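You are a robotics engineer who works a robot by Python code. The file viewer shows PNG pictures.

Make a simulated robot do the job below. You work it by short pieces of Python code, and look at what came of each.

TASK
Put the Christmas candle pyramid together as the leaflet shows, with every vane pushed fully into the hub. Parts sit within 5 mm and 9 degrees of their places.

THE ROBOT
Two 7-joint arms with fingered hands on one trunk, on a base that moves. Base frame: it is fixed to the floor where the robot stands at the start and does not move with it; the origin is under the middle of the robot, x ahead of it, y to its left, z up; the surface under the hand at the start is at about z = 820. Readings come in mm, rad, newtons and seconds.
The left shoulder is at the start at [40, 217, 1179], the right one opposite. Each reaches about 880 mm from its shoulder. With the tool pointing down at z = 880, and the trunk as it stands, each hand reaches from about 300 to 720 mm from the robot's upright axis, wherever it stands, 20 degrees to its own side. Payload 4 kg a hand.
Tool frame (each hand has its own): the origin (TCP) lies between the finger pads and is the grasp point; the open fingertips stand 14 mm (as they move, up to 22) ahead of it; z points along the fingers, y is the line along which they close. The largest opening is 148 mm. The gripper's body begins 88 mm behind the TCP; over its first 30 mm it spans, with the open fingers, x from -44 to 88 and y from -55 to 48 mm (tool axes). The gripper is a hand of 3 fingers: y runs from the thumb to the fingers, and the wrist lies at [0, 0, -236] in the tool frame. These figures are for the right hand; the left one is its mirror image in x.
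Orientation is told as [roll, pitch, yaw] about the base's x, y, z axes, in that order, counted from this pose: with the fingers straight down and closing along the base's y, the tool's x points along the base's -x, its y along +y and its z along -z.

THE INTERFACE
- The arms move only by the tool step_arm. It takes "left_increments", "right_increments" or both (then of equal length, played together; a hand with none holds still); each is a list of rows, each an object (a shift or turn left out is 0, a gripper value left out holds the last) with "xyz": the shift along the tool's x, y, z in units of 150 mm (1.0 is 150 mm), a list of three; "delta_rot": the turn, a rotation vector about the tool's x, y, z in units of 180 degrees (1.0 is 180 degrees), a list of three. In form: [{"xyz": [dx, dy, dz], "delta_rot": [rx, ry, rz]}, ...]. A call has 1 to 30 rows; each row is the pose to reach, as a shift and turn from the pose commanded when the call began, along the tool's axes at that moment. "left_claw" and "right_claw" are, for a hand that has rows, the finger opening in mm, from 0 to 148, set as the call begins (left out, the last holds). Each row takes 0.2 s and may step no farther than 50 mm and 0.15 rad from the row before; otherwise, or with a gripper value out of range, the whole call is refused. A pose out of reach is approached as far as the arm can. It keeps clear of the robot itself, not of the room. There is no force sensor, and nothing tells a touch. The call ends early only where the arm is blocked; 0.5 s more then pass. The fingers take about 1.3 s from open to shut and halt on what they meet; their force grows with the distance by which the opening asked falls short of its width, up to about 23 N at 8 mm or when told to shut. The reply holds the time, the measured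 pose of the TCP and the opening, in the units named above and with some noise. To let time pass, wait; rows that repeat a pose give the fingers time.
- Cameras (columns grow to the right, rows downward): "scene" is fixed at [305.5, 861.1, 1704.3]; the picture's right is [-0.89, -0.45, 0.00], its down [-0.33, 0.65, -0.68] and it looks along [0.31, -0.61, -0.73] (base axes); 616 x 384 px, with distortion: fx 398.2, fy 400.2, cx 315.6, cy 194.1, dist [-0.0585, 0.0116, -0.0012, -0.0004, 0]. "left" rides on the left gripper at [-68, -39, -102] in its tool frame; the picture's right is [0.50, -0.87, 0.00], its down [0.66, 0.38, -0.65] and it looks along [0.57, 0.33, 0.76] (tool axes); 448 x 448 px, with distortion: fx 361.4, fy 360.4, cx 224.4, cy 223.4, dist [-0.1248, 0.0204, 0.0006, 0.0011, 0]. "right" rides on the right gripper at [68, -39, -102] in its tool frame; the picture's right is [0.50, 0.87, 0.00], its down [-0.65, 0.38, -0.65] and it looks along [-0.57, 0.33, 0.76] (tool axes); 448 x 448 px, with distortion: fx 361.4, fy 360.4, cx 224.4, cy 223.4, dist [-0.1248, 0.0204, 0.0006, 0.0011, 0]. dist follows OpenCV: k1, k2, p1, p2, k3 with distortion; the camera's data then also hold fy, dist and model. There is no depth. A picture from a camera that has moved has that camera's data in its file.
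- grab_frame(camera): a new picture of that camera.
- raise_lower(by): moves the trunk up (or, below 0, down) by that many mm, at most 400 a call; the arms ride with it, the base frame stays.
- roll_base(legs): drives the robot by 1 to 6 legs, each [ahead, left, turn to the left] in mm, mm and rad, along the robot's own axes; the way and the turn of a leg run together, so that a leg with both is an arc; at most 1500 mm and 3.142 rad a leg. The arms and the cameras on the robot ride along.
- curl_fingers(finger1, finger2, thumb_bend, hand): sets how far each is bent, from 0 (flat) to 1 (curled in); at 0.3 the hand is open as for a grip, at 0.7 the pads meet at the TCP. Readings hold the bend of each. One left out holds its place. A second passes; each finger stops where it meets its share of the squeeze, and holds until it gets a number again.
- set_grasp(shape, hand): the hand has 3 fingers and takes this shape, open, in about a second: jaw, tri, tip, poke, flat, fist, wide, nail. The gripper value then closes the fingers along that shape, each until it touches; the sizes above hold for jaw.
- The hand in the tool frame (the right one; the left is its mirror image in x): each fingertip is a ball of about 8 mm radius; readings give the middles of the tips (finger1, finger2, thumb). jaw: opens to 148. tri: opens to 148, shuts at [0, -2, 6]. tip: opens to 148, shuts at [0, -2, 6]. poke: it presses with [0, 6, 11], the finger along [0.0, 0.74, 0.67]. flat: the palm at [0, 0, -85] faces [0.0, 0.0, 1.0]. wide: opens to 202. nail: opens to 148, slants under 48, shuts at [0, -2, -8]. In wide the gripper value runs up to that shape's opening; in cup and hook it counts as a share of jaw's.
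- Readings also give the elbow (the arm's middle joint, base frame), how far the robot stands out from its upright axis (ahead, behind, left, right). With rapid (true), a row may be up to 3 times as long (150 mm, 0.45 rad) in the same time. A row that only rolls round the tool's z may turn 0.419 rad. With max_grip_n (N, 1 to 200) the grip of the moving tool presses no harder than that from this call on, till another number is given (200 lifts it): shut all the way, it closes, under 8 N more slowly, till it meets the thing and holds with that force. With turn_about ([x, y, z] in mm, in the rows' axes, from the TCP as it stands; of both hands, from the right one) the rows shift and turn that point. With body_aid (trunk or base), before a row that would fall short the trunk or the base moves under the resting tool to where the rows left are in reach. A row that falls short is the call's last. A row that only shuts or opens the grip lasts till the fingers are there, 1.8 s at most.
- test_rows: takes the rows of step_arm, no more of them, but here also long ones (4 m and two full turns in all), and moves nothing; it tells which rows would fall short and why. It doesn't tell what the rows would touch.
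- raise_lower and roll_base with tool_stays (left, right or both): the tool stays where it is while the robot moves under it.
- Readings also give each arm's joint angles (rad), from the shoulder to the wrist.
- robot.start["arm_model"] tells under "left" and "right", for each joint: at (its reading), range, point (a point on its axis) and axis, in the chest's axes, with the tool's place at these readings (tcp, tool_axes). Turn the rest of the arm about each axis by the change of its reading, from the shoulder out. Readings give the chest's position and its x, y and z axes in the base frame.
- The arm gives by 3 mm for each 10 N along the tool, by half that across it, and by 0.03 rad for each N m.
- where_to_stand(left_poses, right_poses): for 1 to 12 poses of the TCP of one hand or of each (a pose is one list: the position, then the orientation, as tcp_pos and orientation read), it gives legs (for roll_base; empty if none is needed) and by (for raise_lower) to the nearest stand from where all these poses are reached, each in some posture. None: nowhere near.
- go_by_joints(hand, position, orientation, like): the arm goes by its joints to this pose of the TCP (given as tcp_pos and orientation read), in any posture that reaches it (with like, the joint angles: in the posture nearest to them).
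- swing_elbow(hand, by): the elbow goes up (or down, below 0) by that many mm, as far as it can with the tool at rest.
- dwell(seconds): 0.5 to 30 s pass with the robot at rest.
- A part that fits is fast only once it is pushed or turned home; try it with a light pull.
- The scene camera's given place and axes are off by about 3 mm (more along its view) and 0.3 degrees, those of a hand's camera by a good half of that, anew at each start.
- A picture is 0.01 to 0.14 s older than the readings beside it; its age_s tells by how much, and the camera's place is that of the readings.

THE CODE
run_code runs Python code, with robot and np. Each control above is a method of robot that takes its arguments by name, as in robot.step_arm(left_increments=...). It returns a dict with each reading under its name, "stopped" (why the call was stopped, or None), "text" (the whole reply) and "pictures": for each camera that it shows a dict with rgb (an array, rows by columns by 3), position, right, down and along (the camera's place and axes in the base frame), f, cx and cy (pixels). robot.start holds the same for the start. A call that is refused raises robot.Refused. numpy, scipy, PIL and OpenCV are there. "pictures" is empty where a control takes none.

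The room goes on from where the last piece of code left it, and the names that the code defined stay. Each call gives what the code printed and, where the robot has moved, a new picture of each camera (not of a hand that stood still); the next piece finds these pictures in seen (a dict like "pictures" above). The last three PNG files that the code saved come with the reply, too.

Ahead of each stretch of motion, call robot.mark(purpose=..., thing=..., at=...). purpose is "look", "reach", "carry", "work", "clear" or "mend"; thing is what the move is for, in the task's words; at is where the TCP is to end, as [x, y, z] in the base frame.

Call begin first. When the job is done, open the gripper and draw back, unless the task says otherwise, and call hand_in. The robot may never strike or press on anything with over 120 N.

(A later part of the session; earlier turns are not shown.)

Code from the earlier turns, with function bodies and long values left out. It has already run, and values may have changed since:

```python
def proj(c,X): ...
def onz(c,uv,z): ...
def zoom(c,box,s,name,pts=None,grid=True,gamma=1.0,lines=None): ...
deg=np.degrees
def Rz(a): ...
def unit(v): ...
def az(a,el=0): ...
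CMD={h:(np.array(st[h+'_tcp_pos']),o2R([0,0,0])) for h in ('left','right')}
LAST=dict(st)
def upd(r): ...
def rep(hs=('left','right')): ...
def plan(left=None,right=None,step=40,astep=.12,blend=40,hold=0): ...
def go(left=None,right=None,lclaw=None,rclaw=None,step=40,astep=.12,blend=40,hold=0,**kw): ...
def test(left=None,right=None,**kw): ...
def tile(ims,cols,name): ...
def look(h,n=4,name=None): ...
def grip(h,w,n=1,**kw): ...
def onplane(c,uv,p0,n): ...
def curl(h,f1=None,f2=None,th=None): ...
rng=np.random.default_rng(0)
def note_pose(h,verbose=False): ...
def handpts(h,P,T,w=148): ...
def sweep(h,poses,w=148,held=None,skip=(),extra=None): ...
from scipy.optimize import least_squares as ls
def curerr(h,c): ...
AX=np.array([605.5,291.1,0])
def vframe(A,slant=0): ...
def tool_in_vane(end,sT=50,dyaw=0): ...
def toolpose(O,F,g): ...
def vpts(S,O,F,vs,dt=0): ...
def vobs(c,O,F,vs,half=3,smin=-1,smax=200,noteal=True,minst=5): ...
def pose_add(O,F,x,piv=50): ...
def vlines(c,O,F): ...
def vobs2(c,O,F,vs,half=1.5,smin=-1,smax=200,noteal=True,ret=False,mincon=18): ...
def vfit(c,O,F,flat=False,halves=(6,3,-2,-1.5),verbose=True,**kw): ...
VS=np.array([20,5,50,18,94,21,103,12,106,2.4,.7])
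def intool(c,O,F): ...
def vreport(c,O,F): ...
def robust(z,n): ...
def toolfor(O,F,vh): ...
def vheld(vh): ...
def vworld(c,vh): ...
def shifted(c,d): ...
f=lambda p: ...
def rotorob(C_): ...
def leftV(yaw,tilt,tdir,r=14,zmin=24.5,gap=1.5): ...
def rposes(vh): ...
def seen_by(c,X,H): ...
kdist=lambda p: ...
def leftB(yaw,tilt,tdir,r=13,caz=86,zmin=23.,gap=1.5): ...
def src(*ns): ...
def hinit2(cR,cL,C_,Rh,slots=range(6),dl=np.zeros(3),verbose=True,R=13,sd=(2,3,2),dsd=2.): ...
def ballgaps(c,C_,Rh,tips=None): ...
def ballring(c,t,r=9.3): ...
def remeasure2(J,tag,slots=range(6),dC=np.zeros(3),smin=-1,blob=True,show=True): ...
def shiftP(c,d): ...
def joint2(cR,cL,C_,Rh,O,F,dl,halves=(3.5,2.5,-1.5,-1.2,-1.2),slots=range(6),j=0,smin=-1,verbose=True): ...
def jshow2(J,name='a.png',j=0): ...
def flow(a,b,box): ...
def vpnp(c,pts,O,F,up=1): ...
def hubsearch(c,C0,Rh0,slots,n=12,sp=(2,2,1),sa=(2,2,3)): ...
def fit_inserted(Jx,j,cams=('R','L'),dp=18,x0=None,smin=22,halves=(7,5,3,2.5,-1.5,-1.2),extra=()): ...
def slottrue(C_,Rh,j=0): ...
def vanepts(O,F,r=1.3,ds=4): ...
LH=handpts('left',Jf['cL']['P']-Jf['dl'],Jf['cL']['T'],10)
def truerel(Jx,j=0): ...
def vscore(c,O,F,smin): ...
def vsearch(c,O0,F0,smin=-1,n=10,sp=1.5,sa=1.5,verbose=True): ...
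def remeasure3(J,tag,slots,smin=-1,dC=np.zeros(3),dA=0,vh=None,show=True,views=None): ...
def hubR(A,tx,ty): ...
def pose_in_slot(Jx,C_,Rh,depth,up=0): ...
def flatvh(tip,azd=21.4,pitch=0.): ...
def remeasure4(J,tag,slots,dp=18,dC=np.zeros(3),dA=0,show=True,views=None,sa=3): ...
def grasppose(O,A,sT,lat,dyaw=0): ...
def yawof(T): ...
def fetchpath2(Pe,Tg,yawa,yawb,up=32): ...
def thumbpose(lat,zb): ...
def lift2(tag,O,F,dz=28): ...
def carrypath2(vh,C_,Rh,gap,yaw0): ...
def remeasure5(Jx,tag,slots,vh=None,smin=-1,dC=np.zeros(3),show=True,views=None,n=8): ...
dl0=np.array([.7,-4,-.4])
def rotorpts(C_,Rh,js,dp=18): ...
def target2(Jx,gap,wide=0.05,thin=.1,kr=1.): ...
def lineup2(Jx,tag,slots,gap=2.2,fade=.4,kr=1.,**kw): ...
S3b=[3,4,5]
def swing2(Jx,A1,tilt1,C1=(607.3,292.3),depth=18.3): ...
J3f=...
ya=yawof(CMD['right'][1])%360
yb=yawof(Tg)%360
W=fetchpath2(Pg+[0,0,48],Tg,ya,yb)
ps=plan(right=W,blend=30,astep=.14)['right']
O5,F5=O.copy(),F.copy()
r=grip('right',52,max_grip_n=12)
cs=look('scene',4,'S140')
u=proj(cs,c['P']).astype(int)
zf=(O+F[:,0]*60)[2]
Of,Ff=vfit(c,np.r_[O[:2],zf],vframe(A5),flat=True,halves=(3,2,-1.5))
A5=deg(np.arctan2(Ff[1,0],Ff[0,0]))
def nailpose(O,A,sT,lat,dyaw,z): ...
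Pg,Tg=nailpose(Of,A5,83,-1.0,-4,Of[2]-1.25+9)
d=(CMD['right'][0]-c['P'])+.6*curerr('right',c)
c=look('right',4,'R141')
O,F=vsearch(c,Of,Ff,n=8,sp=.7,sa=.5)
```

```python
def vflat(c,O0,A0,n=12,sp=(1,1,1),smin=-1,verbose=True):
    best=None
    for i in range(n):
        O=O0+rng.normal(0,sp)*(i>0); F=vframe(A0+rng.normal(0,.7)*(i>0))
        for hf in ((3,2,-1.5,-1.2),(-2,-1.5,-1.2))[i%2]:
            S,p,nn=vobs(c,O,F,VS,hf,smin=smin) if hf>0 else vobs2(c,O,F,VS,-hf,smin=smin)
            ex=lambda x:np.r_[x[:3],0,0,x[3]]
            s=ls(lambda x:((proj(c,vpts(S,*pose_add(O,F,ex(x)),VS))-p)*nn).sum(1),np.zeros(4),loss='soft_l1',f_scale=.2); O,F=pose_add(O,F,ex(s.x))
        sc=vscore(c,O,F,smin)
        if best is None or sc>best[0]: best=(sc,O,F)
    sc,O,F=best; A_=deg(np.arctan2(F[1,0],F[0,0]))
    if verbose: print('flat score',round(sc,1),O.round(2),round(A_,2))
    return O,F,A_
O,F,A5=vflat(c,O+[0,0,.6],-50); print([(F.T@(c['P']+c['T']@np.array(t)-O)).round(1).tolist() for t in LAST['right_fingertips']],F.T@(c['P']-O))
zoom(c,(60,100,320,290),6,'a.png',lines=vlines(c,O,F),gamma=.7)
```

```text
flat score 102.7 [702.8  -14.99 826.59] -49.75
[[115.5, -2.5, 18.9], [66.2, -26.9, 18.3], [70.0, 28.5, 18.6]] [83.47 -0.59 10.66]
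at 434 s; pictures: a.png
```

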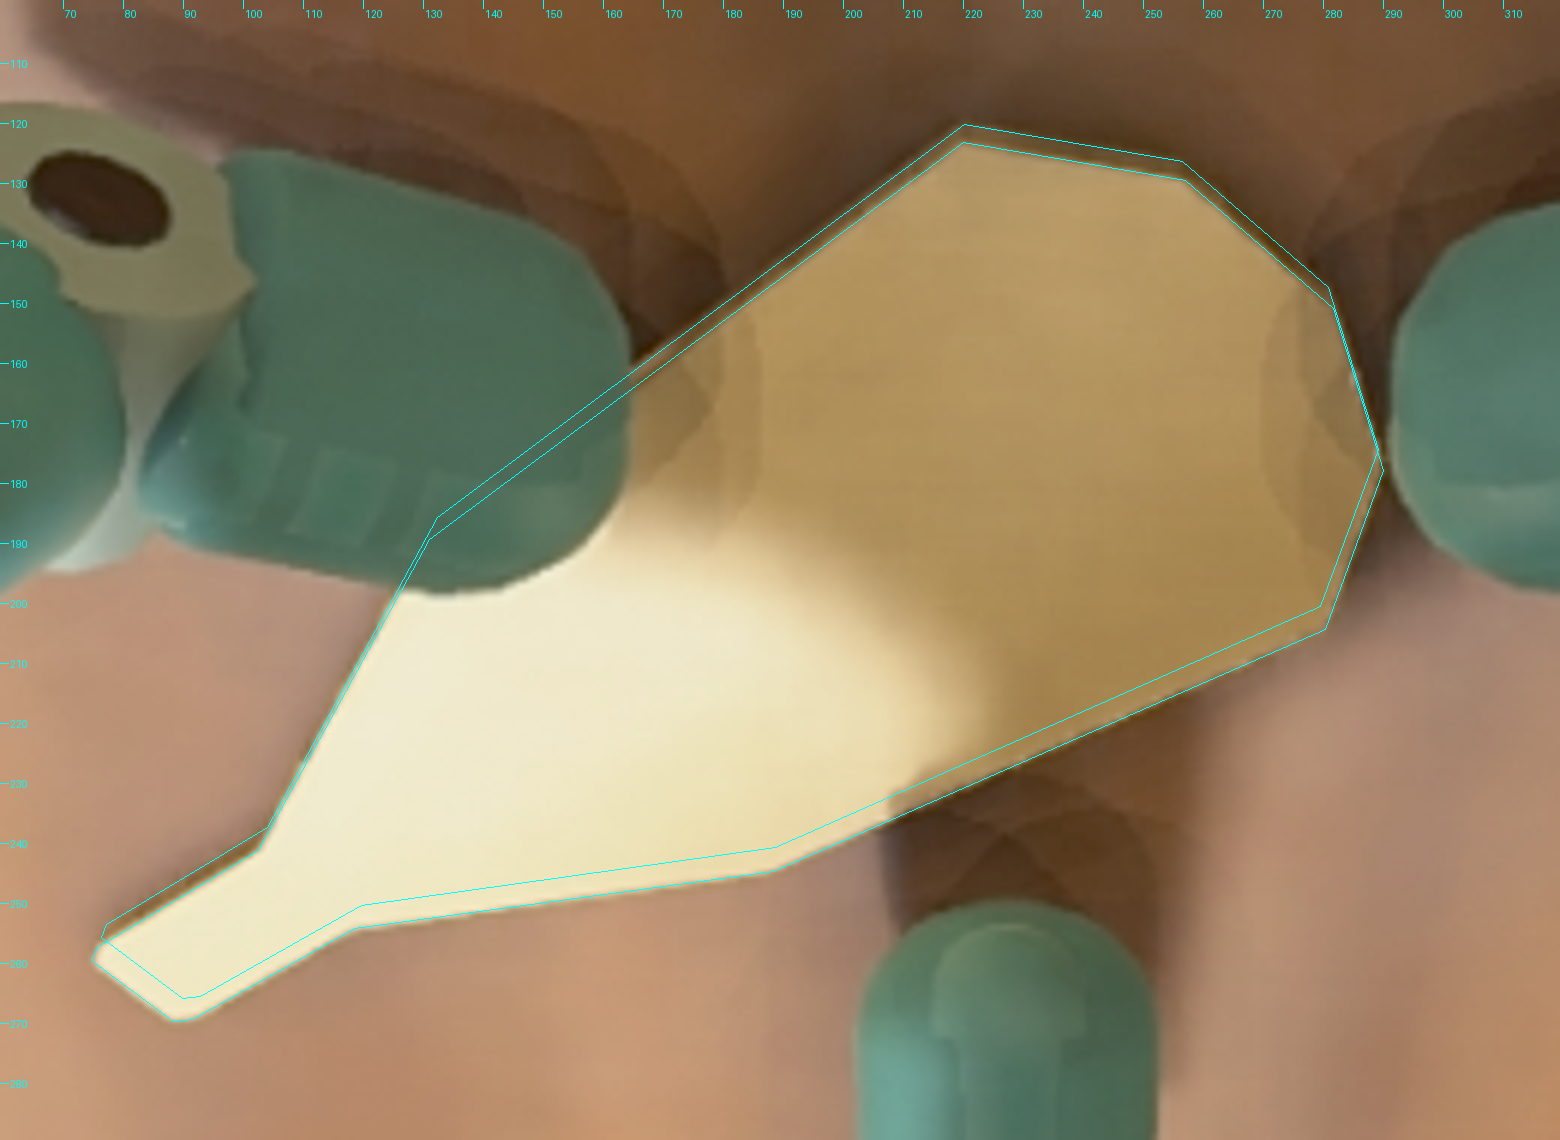

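```python
P,T=CMD['right']; P1=P+[0,0,-11.3]-F[:,1]*.2+F[:,0]*0
robot.mark(purpose='reach',thing='vane',at=P1.tolist())
go(right=[(P1,T,3)],rclaw=52)
c=look('right',4,'R142'); rep(('right',)); print(LAST['right_fingertips'],c['P'])
O2,F2,_=vflat(c,O,A5); print([(F2.T@(c['P']+c['T']@np.array(t)-O2)).round(1).tolist() for t in LAST['right_fingertips']],F2.T@(c['P']-O2))
zoom(c,(20,80,420,340),4,'a.png',lines=vlines(c,O2,F2),gamma=.7)
```

```text
right tcp [755.8 -79.4 828.3] err [0.78 0.73 2.82] rot err [ 0.22 -0.22 -0.09] w 51.3 q [0.611, 1.168, -0.977, 1.517, 1.662, -1.466, -2.777]
t 435.4 base [112.7, -26.7, 0.798] chest [117.7, -25.3, 1291.2]
[[28.9, 16.9, -5.8], [-29.3, 16.5, -5.7], [0.1, -33.5, -6.2]] [756.13 -80.19 828.78]
flat score 111.9 [701.31 -16.22 826.83] -49.82
[[117.6, -2.0, 7.7], [65.1, -27.0, 7.5], [69.7, 30.8, 8.3]] [84.24  0.61  1.95]
at 435 s; pictures: scene, right, a.png
```

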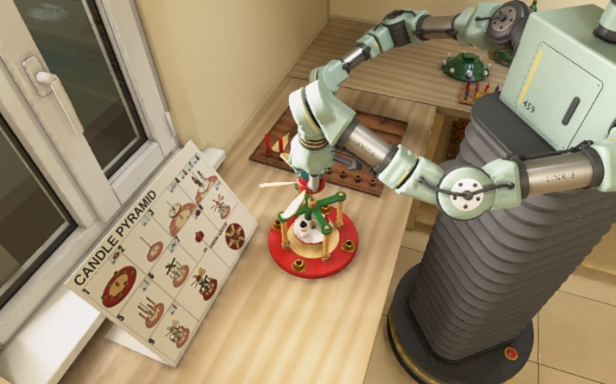

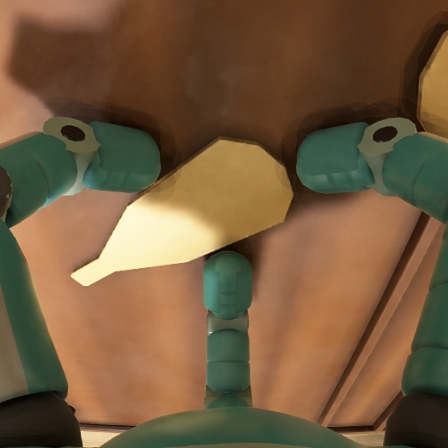

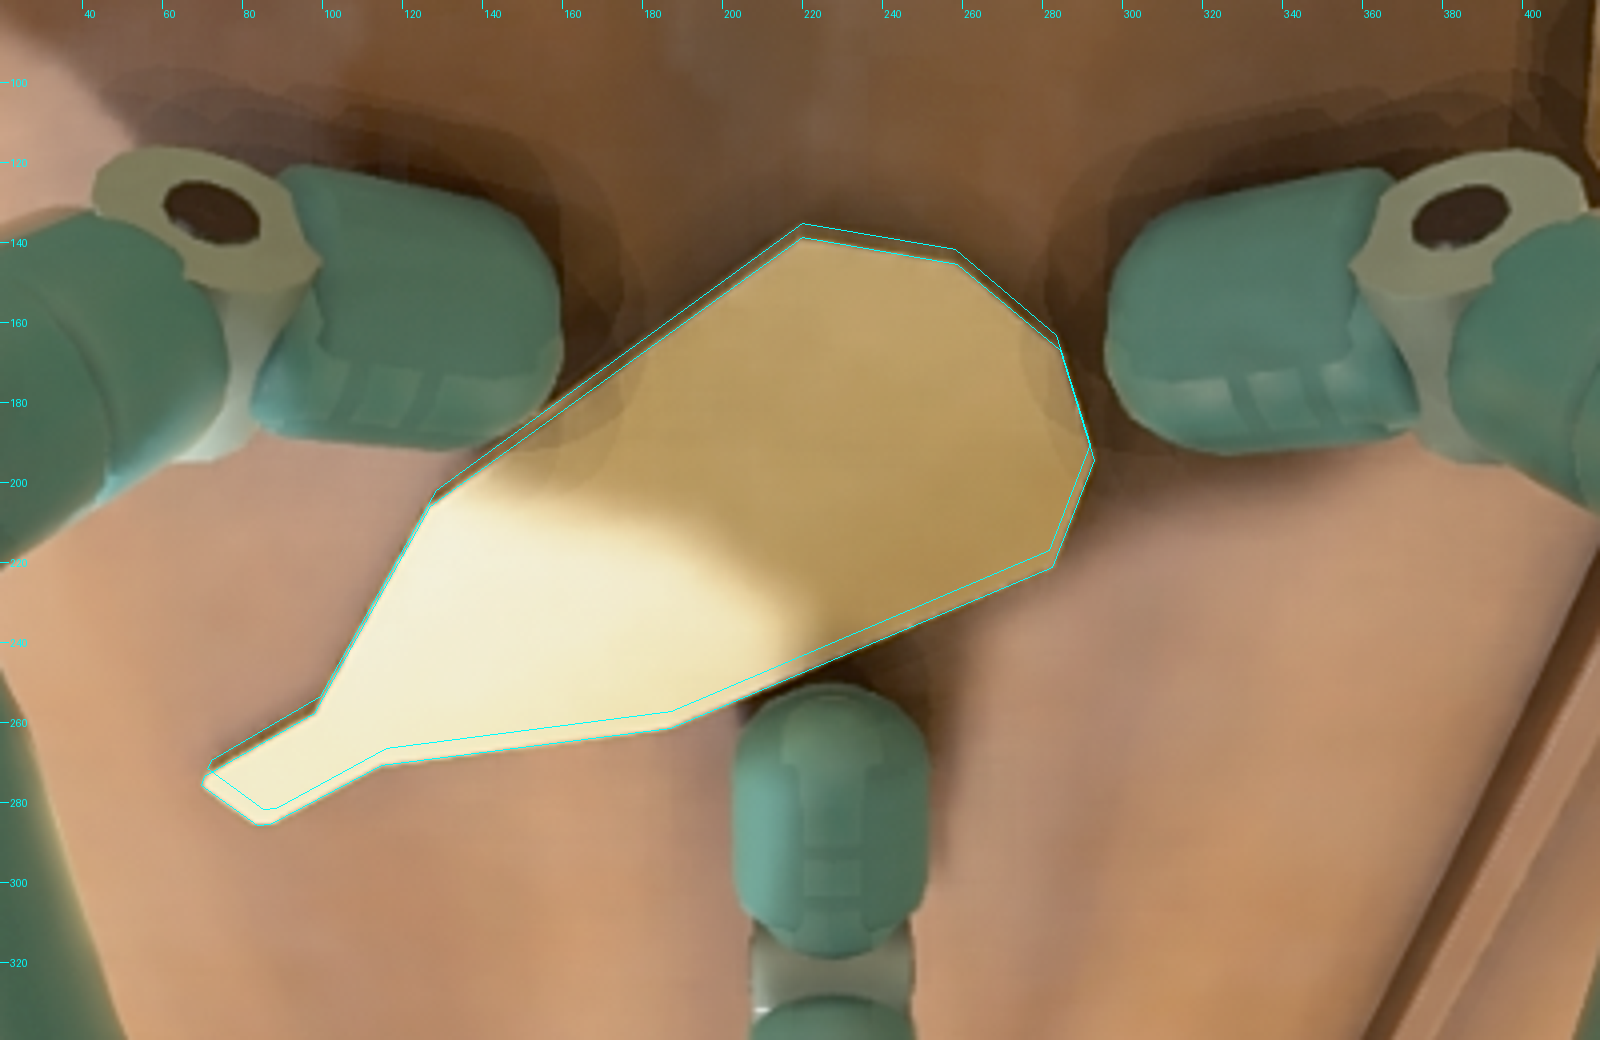

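```python
P,T=CMD['right']; P1=P+[0,0,-1.0]
r=go(right=[(P1,T,3)],rclaw=0,max_grip_n=5,hold=5)
c=look('right',4,'R143'); rep(('right',)); print(LAST['right_fingertips'],c['P'])
O3,F3=vsearch(c,O2,F2,n=12,sp=1.5,sa=2); vreport(c,O3,F3); print([(F3.T@(c['P']+c['T']@np.array(t)-O3)).round(1).tolist() for t in LAST['right_fingertips']],O3,deg(F3[2,:2]))
zoom(c,(20,80,420,340),4,'a.png',lines=vlines(c,O3,F3),gamma=.7)
```

```text
right tcp [755.2 -79.5 826. ] err [0.18 0.63 1.52] rot err [ 0.24 -0.17 -0.09] w 44.3 q [0.607, 1.164, -0.977, 1.511, 1.658, -1.461, -2.78]
t 436.7 base [112.7, -26.7, 0.798] chest [118.1, -25.4, 1291.2]
[[22.6, 13.5, -8.6], [-24.2, 14.3, -8.7], [0.4, -31.8, -8.3]] [755.38 -79.15 825.98]
vane score 66.2
tip in tool [-74.59 -41.41  -3.53] axis az 28.42 pitch(tip down +) -1.37 roll 2.16
[[111.5, -1.7, 7.8], [70.7, -24.7, 7.8], [70.4, 27.5, 5.4]] [704.09 -10.99 829.86] [-1.61  2.24]
at 437 s; pictures: scene, right, a.png
```

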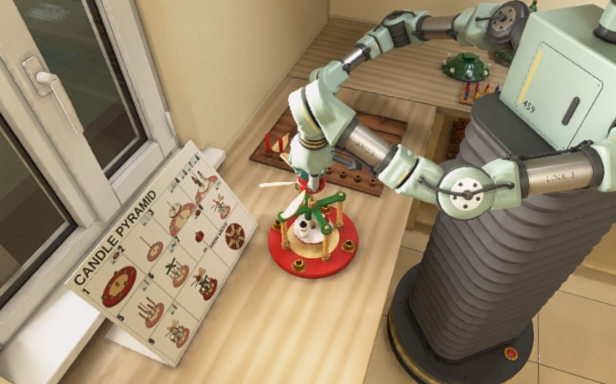

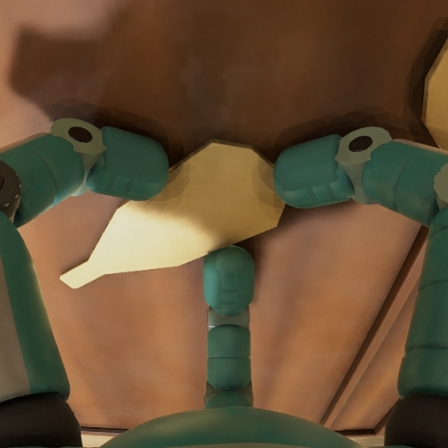

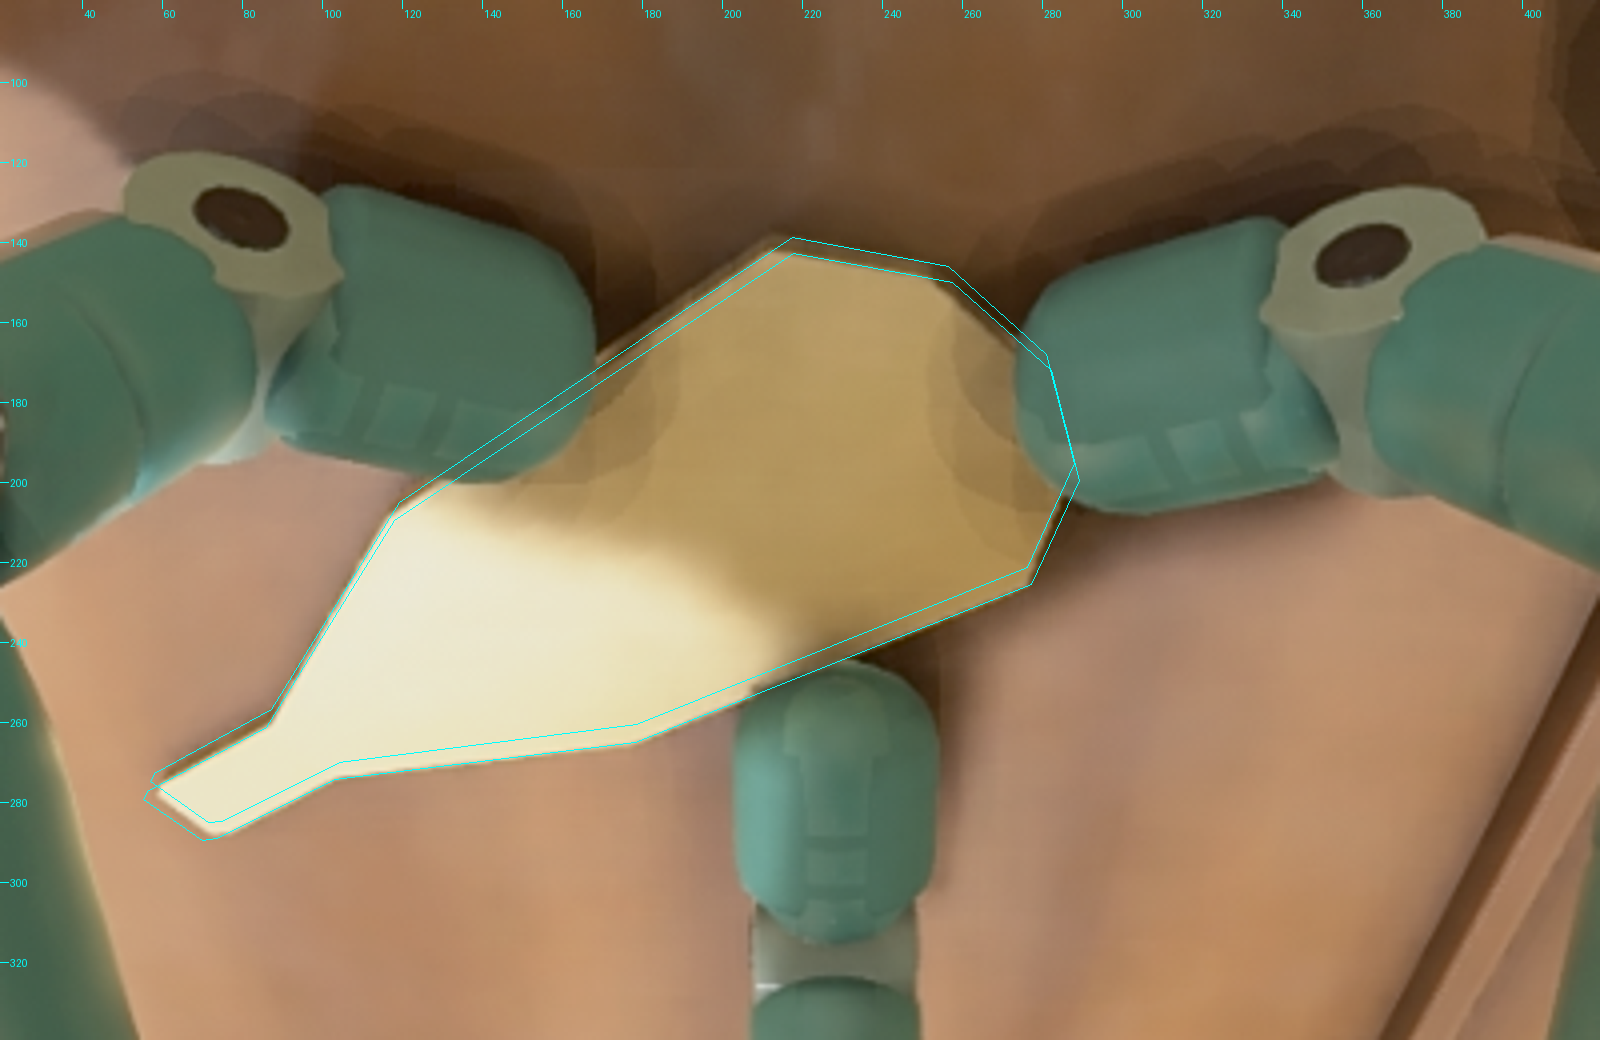

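```python
P,T=CMD['right']
robot.mark(purpose='carry',thing='vane',at=(P+[0,0,26]).tolist())
go(right=[(P+[0,0,8],T,4),(P+[0,0,26],T,8)],blend=2)
c=look('right',4,'R144'); print(LAST['right_fingertips'],c['P'])
vh0=flatvh([-77,-41.5,0],27.5,0)
O4,F4=vsearch(c,*vworld(c,vh0),n=16,sp=1.5,sa=2); vreport(c,O4,F4); print([(F4.T@(c['P']+c['T']@np.array(t)-O4)).round(1).tolist() for t in LAST['right_fingertips']],O4,deg(F4[2,:2]))
zoom(c,(20,80,420,340),4,'a.png',lines=vlines(c,O4,F4),gamma=.7)
```

```text
[[22.6, 13.5, -8.6], [-24.2, 13.6, -7.5], [0.4, -31.8, -8.3]] [755.52 -78.47 851.72]
vane score 98.3
tip in tool [-76.39 -40.65  -0.54] axis az 26.99 pitch(tip down +) 0.33 roll -0.16
[[112.8, -3.4, 7.4], [71.2, -24.7, 6.5], [72.5, 26.9, 7.4]] [702.22 -10.3  852.45] [0.21 0.07]
at 438 s; pictures: scene, right, a.png
```

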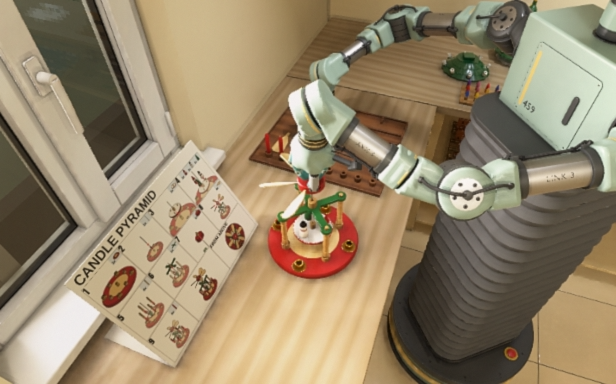

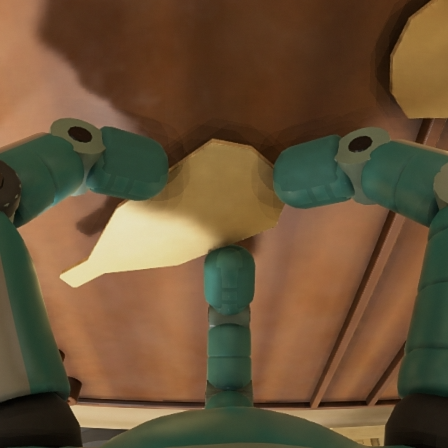

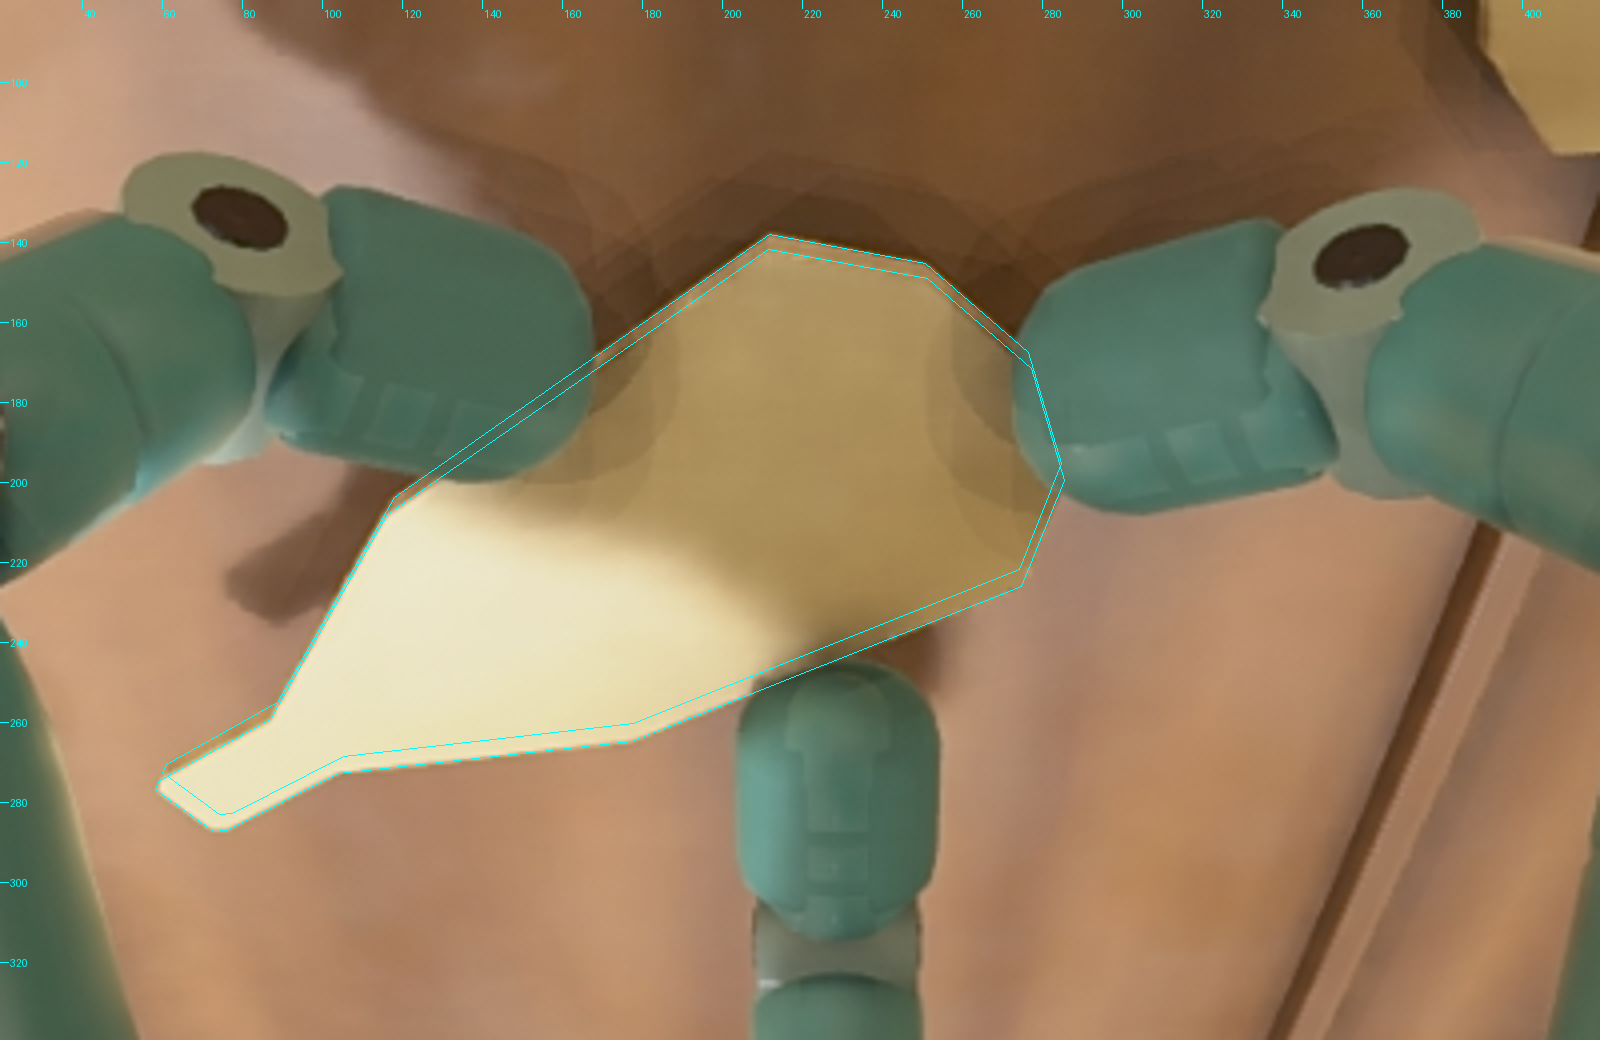

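```python
vh4=intool(c,O4,F4)
for uv in((79,134),(-12,186)):
    X=onplane(c,uv,c['P']+c['T']@[9.5,0,0],c['T'][:,0]); print((c['T'].T@(X-c['P'])).round(1))
for uv in((144,163),(38,185)):
    X=onplane(R132,uv,R132['P']+R132['T']@[9.5,0,0],R132['T'][:,0]); print('jaw r22',(R132['T'].T@(X-R132['P'])).round(1))
_handpts=handpts; SHAPE={'left':'jaw','right':'nail'}
def handpts(h,P,T,w=148):
    if SHAPE[h]!='nail': return _handpts(h,P,T,w)
    ws=[w]*3 if np.isscalar(w) else w; S=[]; sx=1 if h=='right' else -1
    for a,wi in zip((30,150,270),ws):
        r=8+wi/2; u=az(a)*[sx,1,1]
        ch=[(r,-8,9),(r+24,-10,10.5),(r*.55+53,-40,12),(36,-92,13)]
        for A_,B_ in zip(ch[:-1],ch[1:]):
            for t in np.linspace(0,1,4,endpoint=False):
                v=np.array(A_)*(1-t)+np.array(B_)*t; S.append([*(u*v[0]+[0,0,v[1]]),v[2]])
    for z,r in((-125,42),(-145,44),(-175,40),(-205,40),(-236,48)): S.append([0,0,z,r])
    S.append([sx*72,-42,-110,20]); S.append([sx*55,-32,-135,15])
    S=np.array(S); return np.c_[S[:,:3]@T.T+P,S[:,3]]
cL=look('left',3,'L144'); CLx,RLx=hubsearch(cL,J3f['C']+J3f['dl'],J3f['Rh'],S3b,n=12,sa=(1.5,1.5,3))
Jx=dict(C=CLx-dl0,Rh=RLx@Rz(-60),dl=dl0); print(Jx['C'])
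W=carrypath2(vh4,Jx['C'],Jx['Rh'],7.5,yawof(CMD['right'][1])%360); ps=plan(right=W,blend=50,astep=.13)['right']
wn=[37,40,48]; rot_=rotorpts(Jx['C'],Jx['Rh'],[1,2,3])
sweep('right',ps,wn,held=vheld(vh4),extra=dict(LH=LH,rotor=rot_))
M,Ft=slottrue(Jx['C'],Jx['Rh']); sweep('right',[toolfor(M-Ft[:,0]*22,Ft,vh4)],wn,extra=dict(LH=LH,rotor=rot_))
r=test(right=W,blend=50,astep=.13)
```

```text
[  9.5 -52.5 -17.1]
[  9.5 -61.9 -48. ]
jaw r22 [  9.5 -33.4 -17.1]
jaw r22 [  9.5 -53.8 -42.1]
score 87.2 99 hub [ 608.5  287.8 1046.1] az 332.3 tilt [4.4 1.4]
[ 607.77  291.82 1046.5 ]
closest [('hub', (np.float64(3.7), 13)), ('cand1', (np.float64(25.4), 2)), ('rotor', (np.float64(30.4), 13)), ('shaft', (np.float64(32.1), 13)), ('cand2', (np.float64(36.5), 1))] of 14
closest [('LH', (np.float64(33.0), 0)), ('hub', (np.float64(36.8), 0)), ('rotor', (np.float64(42.4), 0)), ('pa', (np.float64(56.6), 0)), ('cross', (np.float64(57.5), 0))] of 1
14 rows: every row is in reach
right fingertips at the last pose, as now bent (base frame): [[608.0, 141.0, 1067.0], [588.0, 179.0, 1050.0], [631.0, 183.0, 1076.0]]
at 438 s; pictures: scene
```

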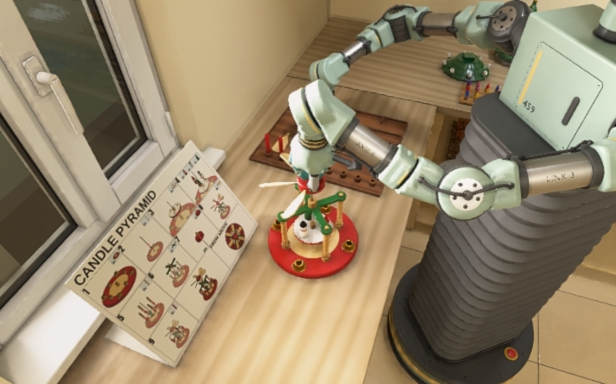

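```python
robot.mark(purpose='carry',thing='vane',at=W[-1][0].tolist())
go(right=W,blend=50,astep=.11,step=32); note_pose('right',True)
S4=[0,4,5]; J4=remeasure5(Jx,145,S4,vh=vh4)
```

```text
right cam-cmd [-0.48  0.06  1.04] [0.02 0.22 0.18] read-cmd [ 1.    0.74 -0.45]
vane score 21.3
score 85.5 98 hub [ 610.1  288.9 1045.4] az 272.4 tilt [4.5 1.4]
Traceback (most recent call last):
  File "code244", line 3, in <module>
    S4=[0,4,5]; J4=remeasure5(Jx,145,S4,vh=vh4)
                   ~~~~~~~~~~^^^^^^^^^^^^^^^^^^
  File "code230", line 22, in remeasure5
    print('hub in right cam',round(best[0],1),best[1].round(1))
                                   ~~~~^^^
TypeError: 'NoneType' object is not subscriptable
at 443 s; pictures: scene, right
```

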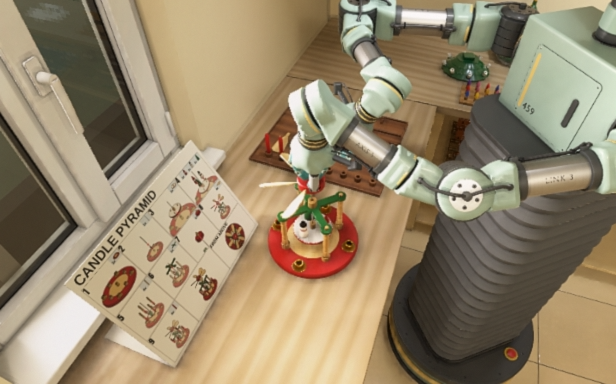

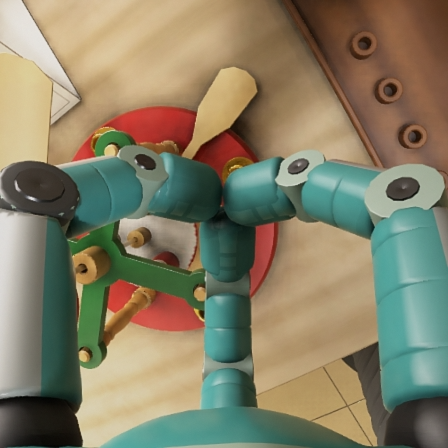

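```python
cs=look('scene',4,'S145'); cR=R145; cL=L145; rep()
tile([zoom(cR,(70,40,330,260),6,None)],1,'a.png'); zoom(cs,(255,150,375,290),10,'b.png'); zoom(cL,(0,0,448,448),3,'c.png')
```

```text
left tcp [ 599.1  307.4 1078.7] err [ 2.46 -2.08  1.64] rot err [-0.16  0.13  0.06] w 11.1 q [1.285, -0.209, -0.717, 0.904, 1.81, -2.339, -0.08]
right tcp [ 614.   167.  1056.9] err [ 0.97  0.72 -0.51] rot err [0.12 0.21 0.07] w 13.2 q [1.571, 0.595, -1.662, 2.091, 2.103, -2.447, -0.51]
t 443.0 base [112.7, -26.7, 0.798] chest [118.2, -23.2, 1288.3]
at 443 s; pictures: a.png, b.png, c.png
```

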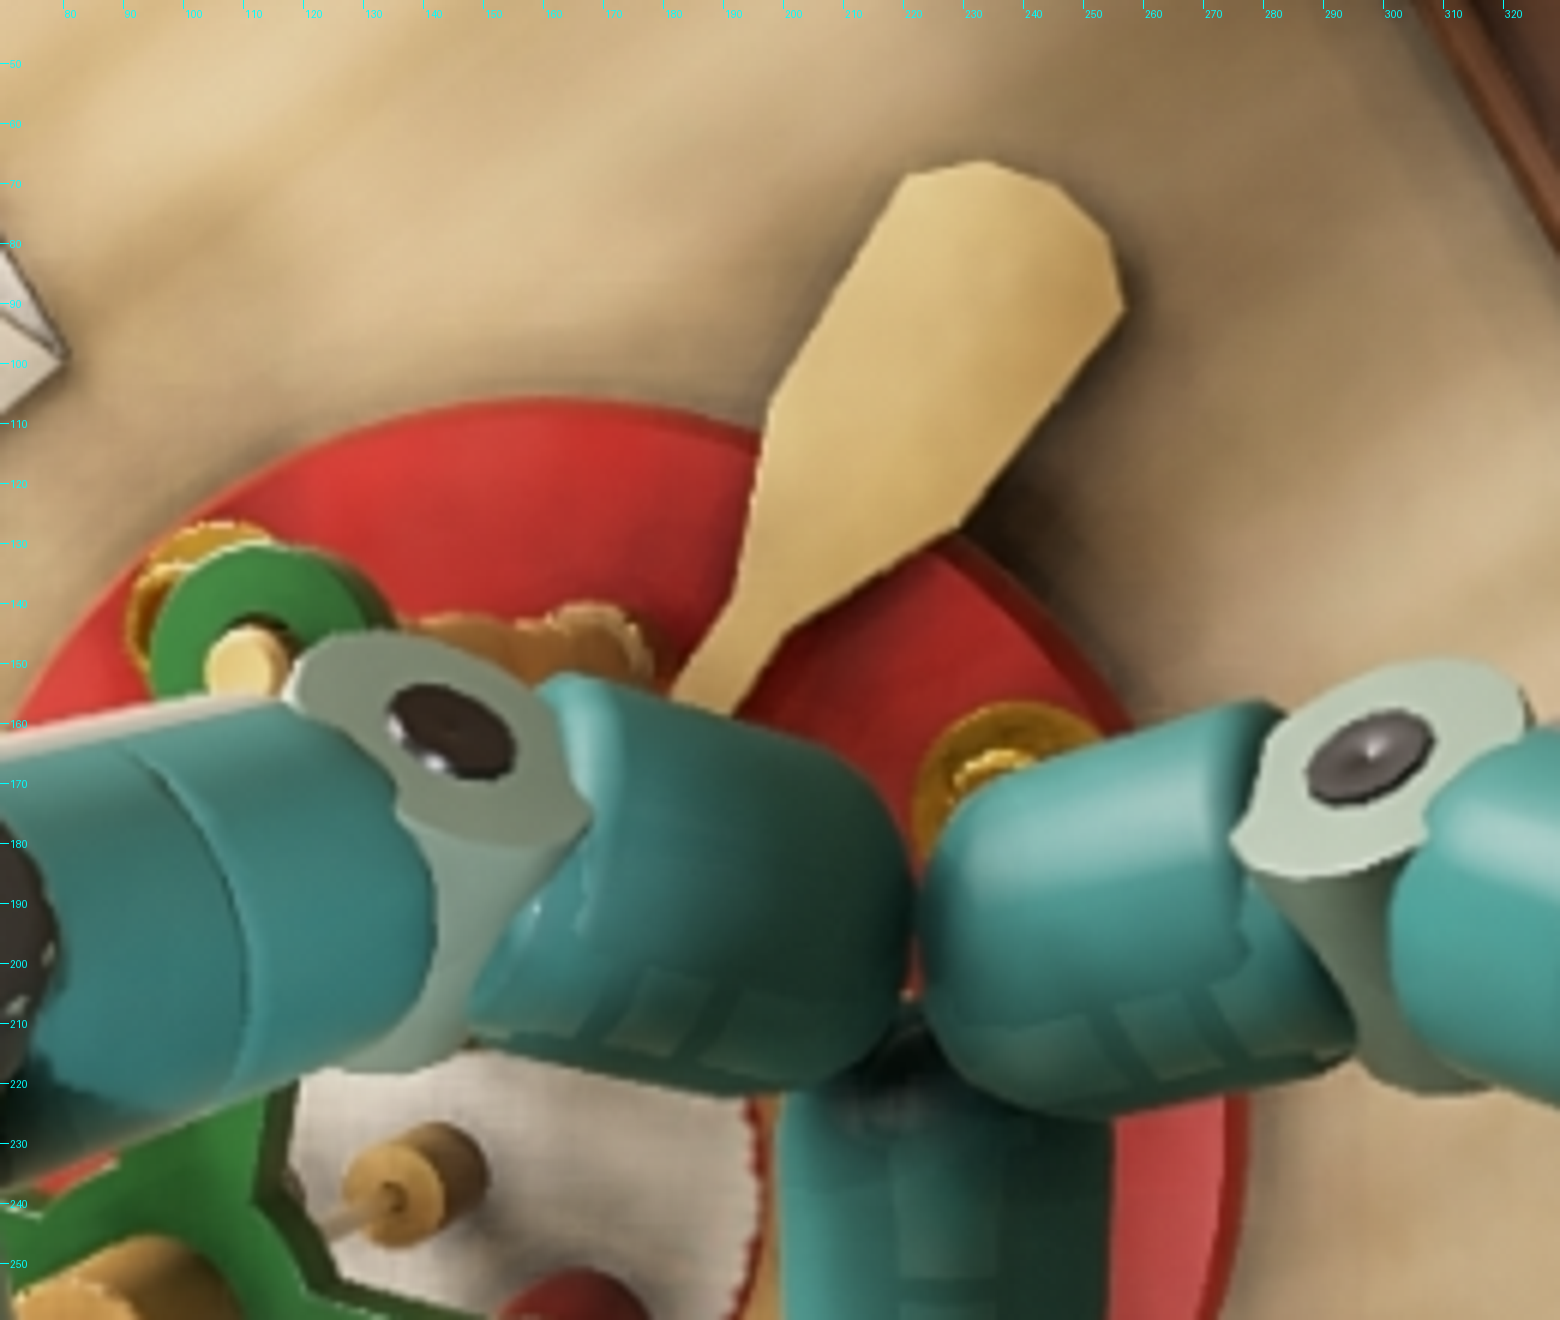

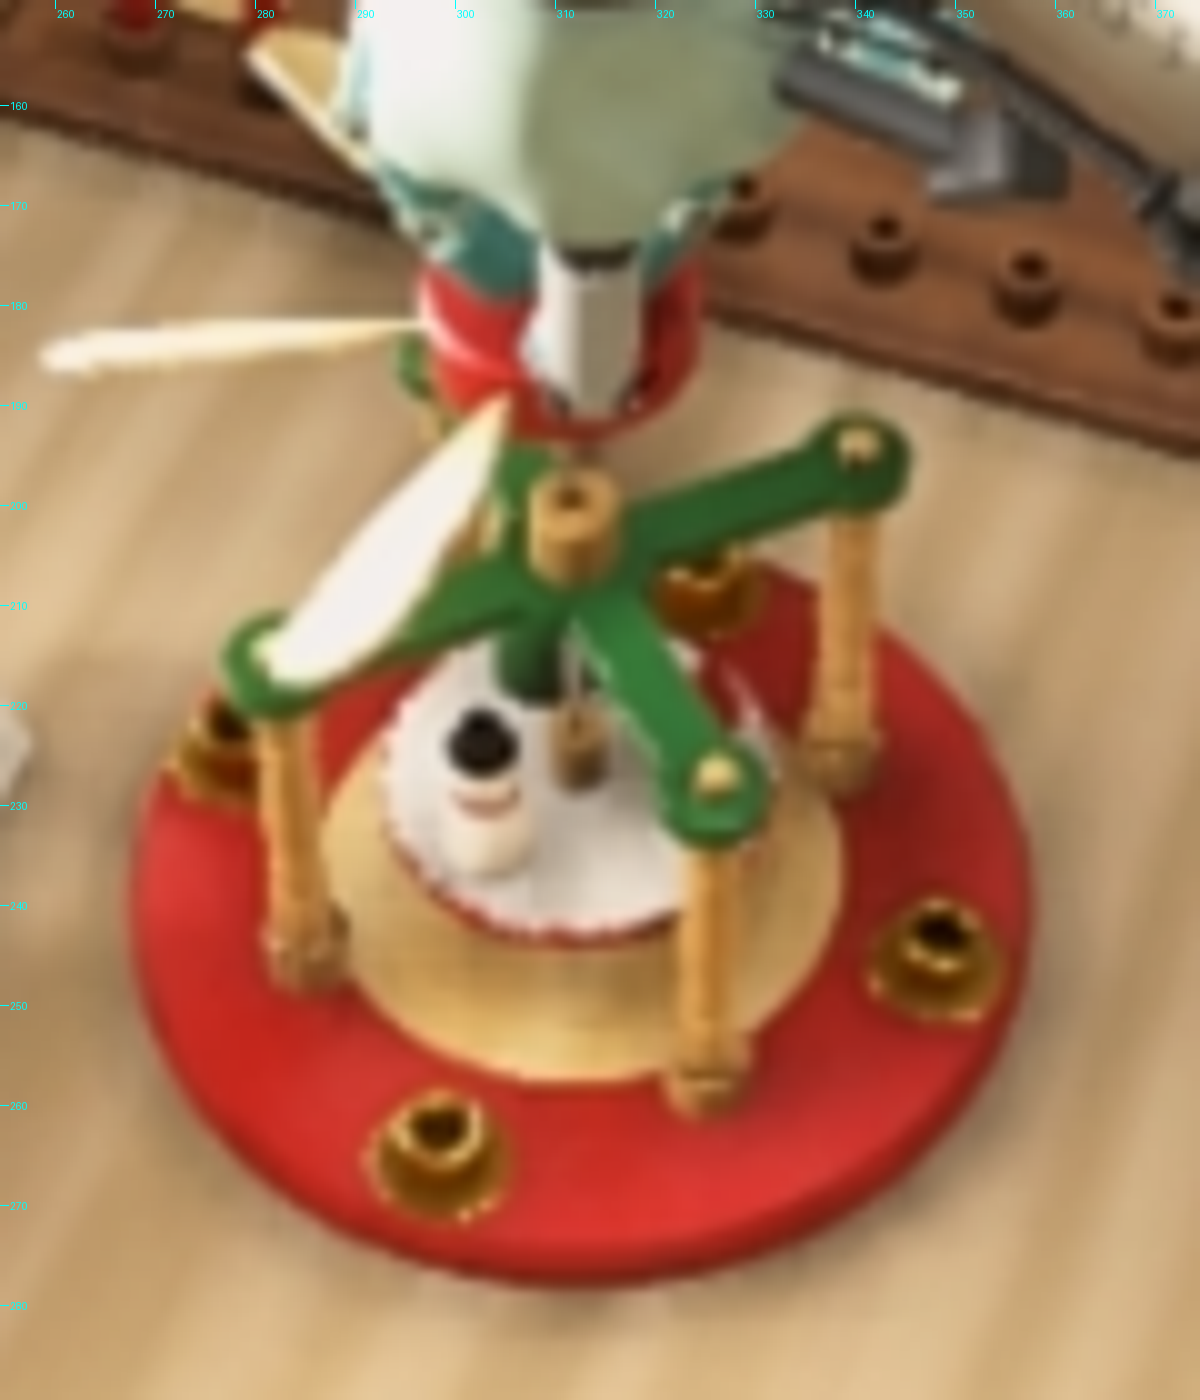

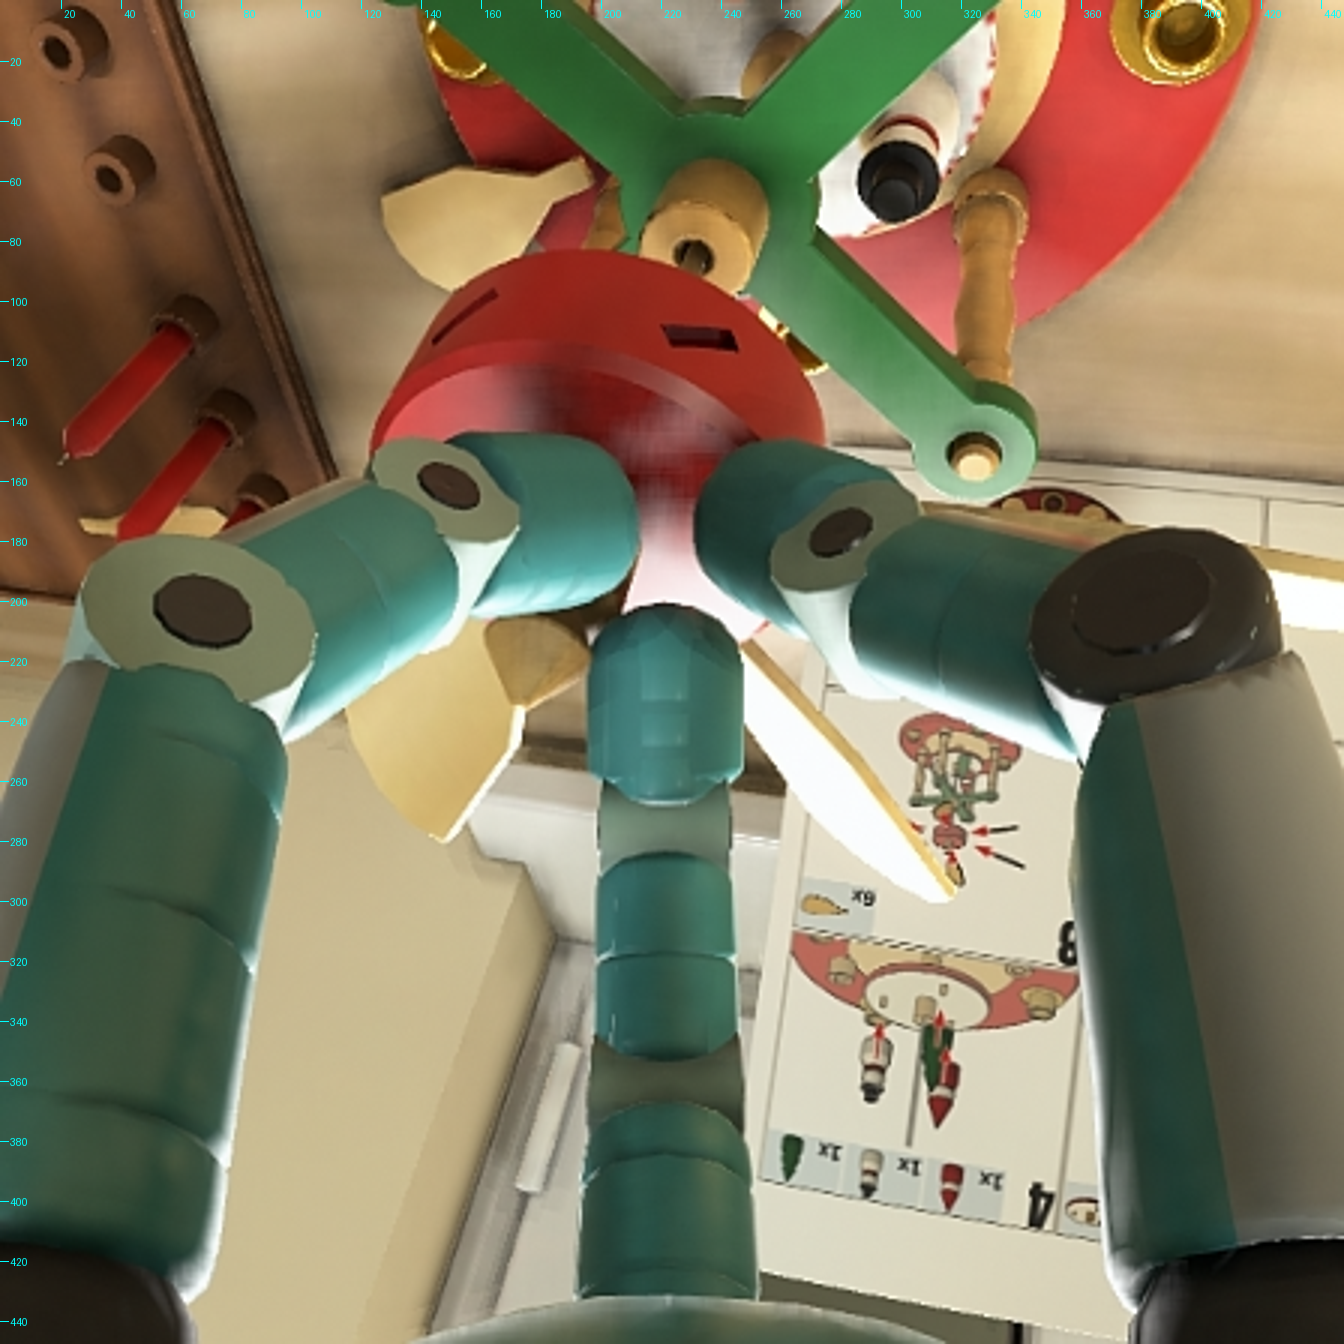

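```python
Oi=onz(cR,(186,160),848); Ei=onz(cR,(245,70),823); print(Oi,Ei)
x_=unit(Ei-Oi); y_=unit(np.cross([0,0,1],x_)); Fi=np.c_[x_,y_,np.cross(x_,y_)]
O,F=vpnp(cR,[(20.14,5,191.5,139.5),(50.44,18.12,197.5,107),(94.7,21.1,220,69),(103.9,12,233,66),(106.9,0,245.5,70),(103.9,-12,254,79),(94.7,-21.1,257,91),(50.44,-18.12,229,127),(20.14,-5,200.5,145)],Oi,Fi)
O,F=vfit(cR,O,F,halves=(2.5,-1.5,-1.2))
cl_=shifted(cL,dl0)
for hf in(3,2,-1.5,-1.2):
    ob=[(vobs(c,O,F,VS,hf) if hf>0 else vobs2(c,O,F,VS,-hf)) for c in(cR,cl_)]; n=sum(len(o[0]) for o in ob)
    if hf==3: d2=np.zeros(3)
    cl_=shifted(cL,dl0)
    s=ls(lambda x:np.r_[np.concatenate([((proj(c,vpts(S,*pose_add(O,F,x[:6]),VS)+i*x[6:9])-p)*nn).sum(1)/.3 for i,(c,(S,p,nn)) in enumerate(zip((cR,cl_),ob))]),x[6:9]/1.5],np.zeros(9),loss=lambda z:robust(z,n)); O,F=pose_add(O,F,s.x[:6])
print([len(o[0]) for o in ob],s.x[6:],O,deg(np.arctan2(F[1,0],F[0,0])),'elev',deg(np.arcsin(F[2,0])),'roll',deg(np.arcsin(F[2,1])))
for s_,w_ in((0,0),(20,0),(40,0),(50.4,18),(50.4,-18),(94.7,21),(94.7,-21),(103.9,12),(103.9,-12),(106.9,0)):
    X=O+F@[s_,w_,-1.25]; print(s_,w_,X.round(1),'r',np.hypot(*(X-AX)[:2]).round(1) if len(AX)==3 else np.hypot(*(X[:2]-AX)).round(1))
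Od,Fd=O.copy(),F.copy()
tile([zoom(cR,(160,50,280,170),7,None,lines=vlines(cR,O,F)),zoom(cl_,(110,20,230,140),7,None,lines=vlines(cl_,O,F))],2,'a.png')
```

```text
[652.65 230.87 848.  ] [708.4  145.38 823.  ]
pnp rms 0.22
n 128 rms 0.12 sd [0.34 0.29 1.22 0.73 0.76 0.2 ]
[128, 58] [ 0.88 -0.42  0.41] [653.8  232.19 848.16] -57.67770276082518 elev -16.266316954810584 roll 0.9613565026927074
0 0 [653.6 232.5 847. ] r 75.8
20 0 [663.9 216.3 841.4] r 94.9
40 0 [674.2 200.  835.8] r 114.0
50.4 18 [694.8 201.2 833.1] r 126.7
50.4 -18 [664.2 182.1 832.5] r 123.9
94.7 21 [720.  166.8 820.8] r 169.0
94.7 -21 [684.4 144.5 820.1] r 166.5
103.9 12 [717.1 154.6 818.1] r 176.4
103.9 -12 [696.8 141.8 817.7] r 175.0
106.9 0 [708.5 145.8 817. ] r 178.1
at 443 s; pictures: a.png
```

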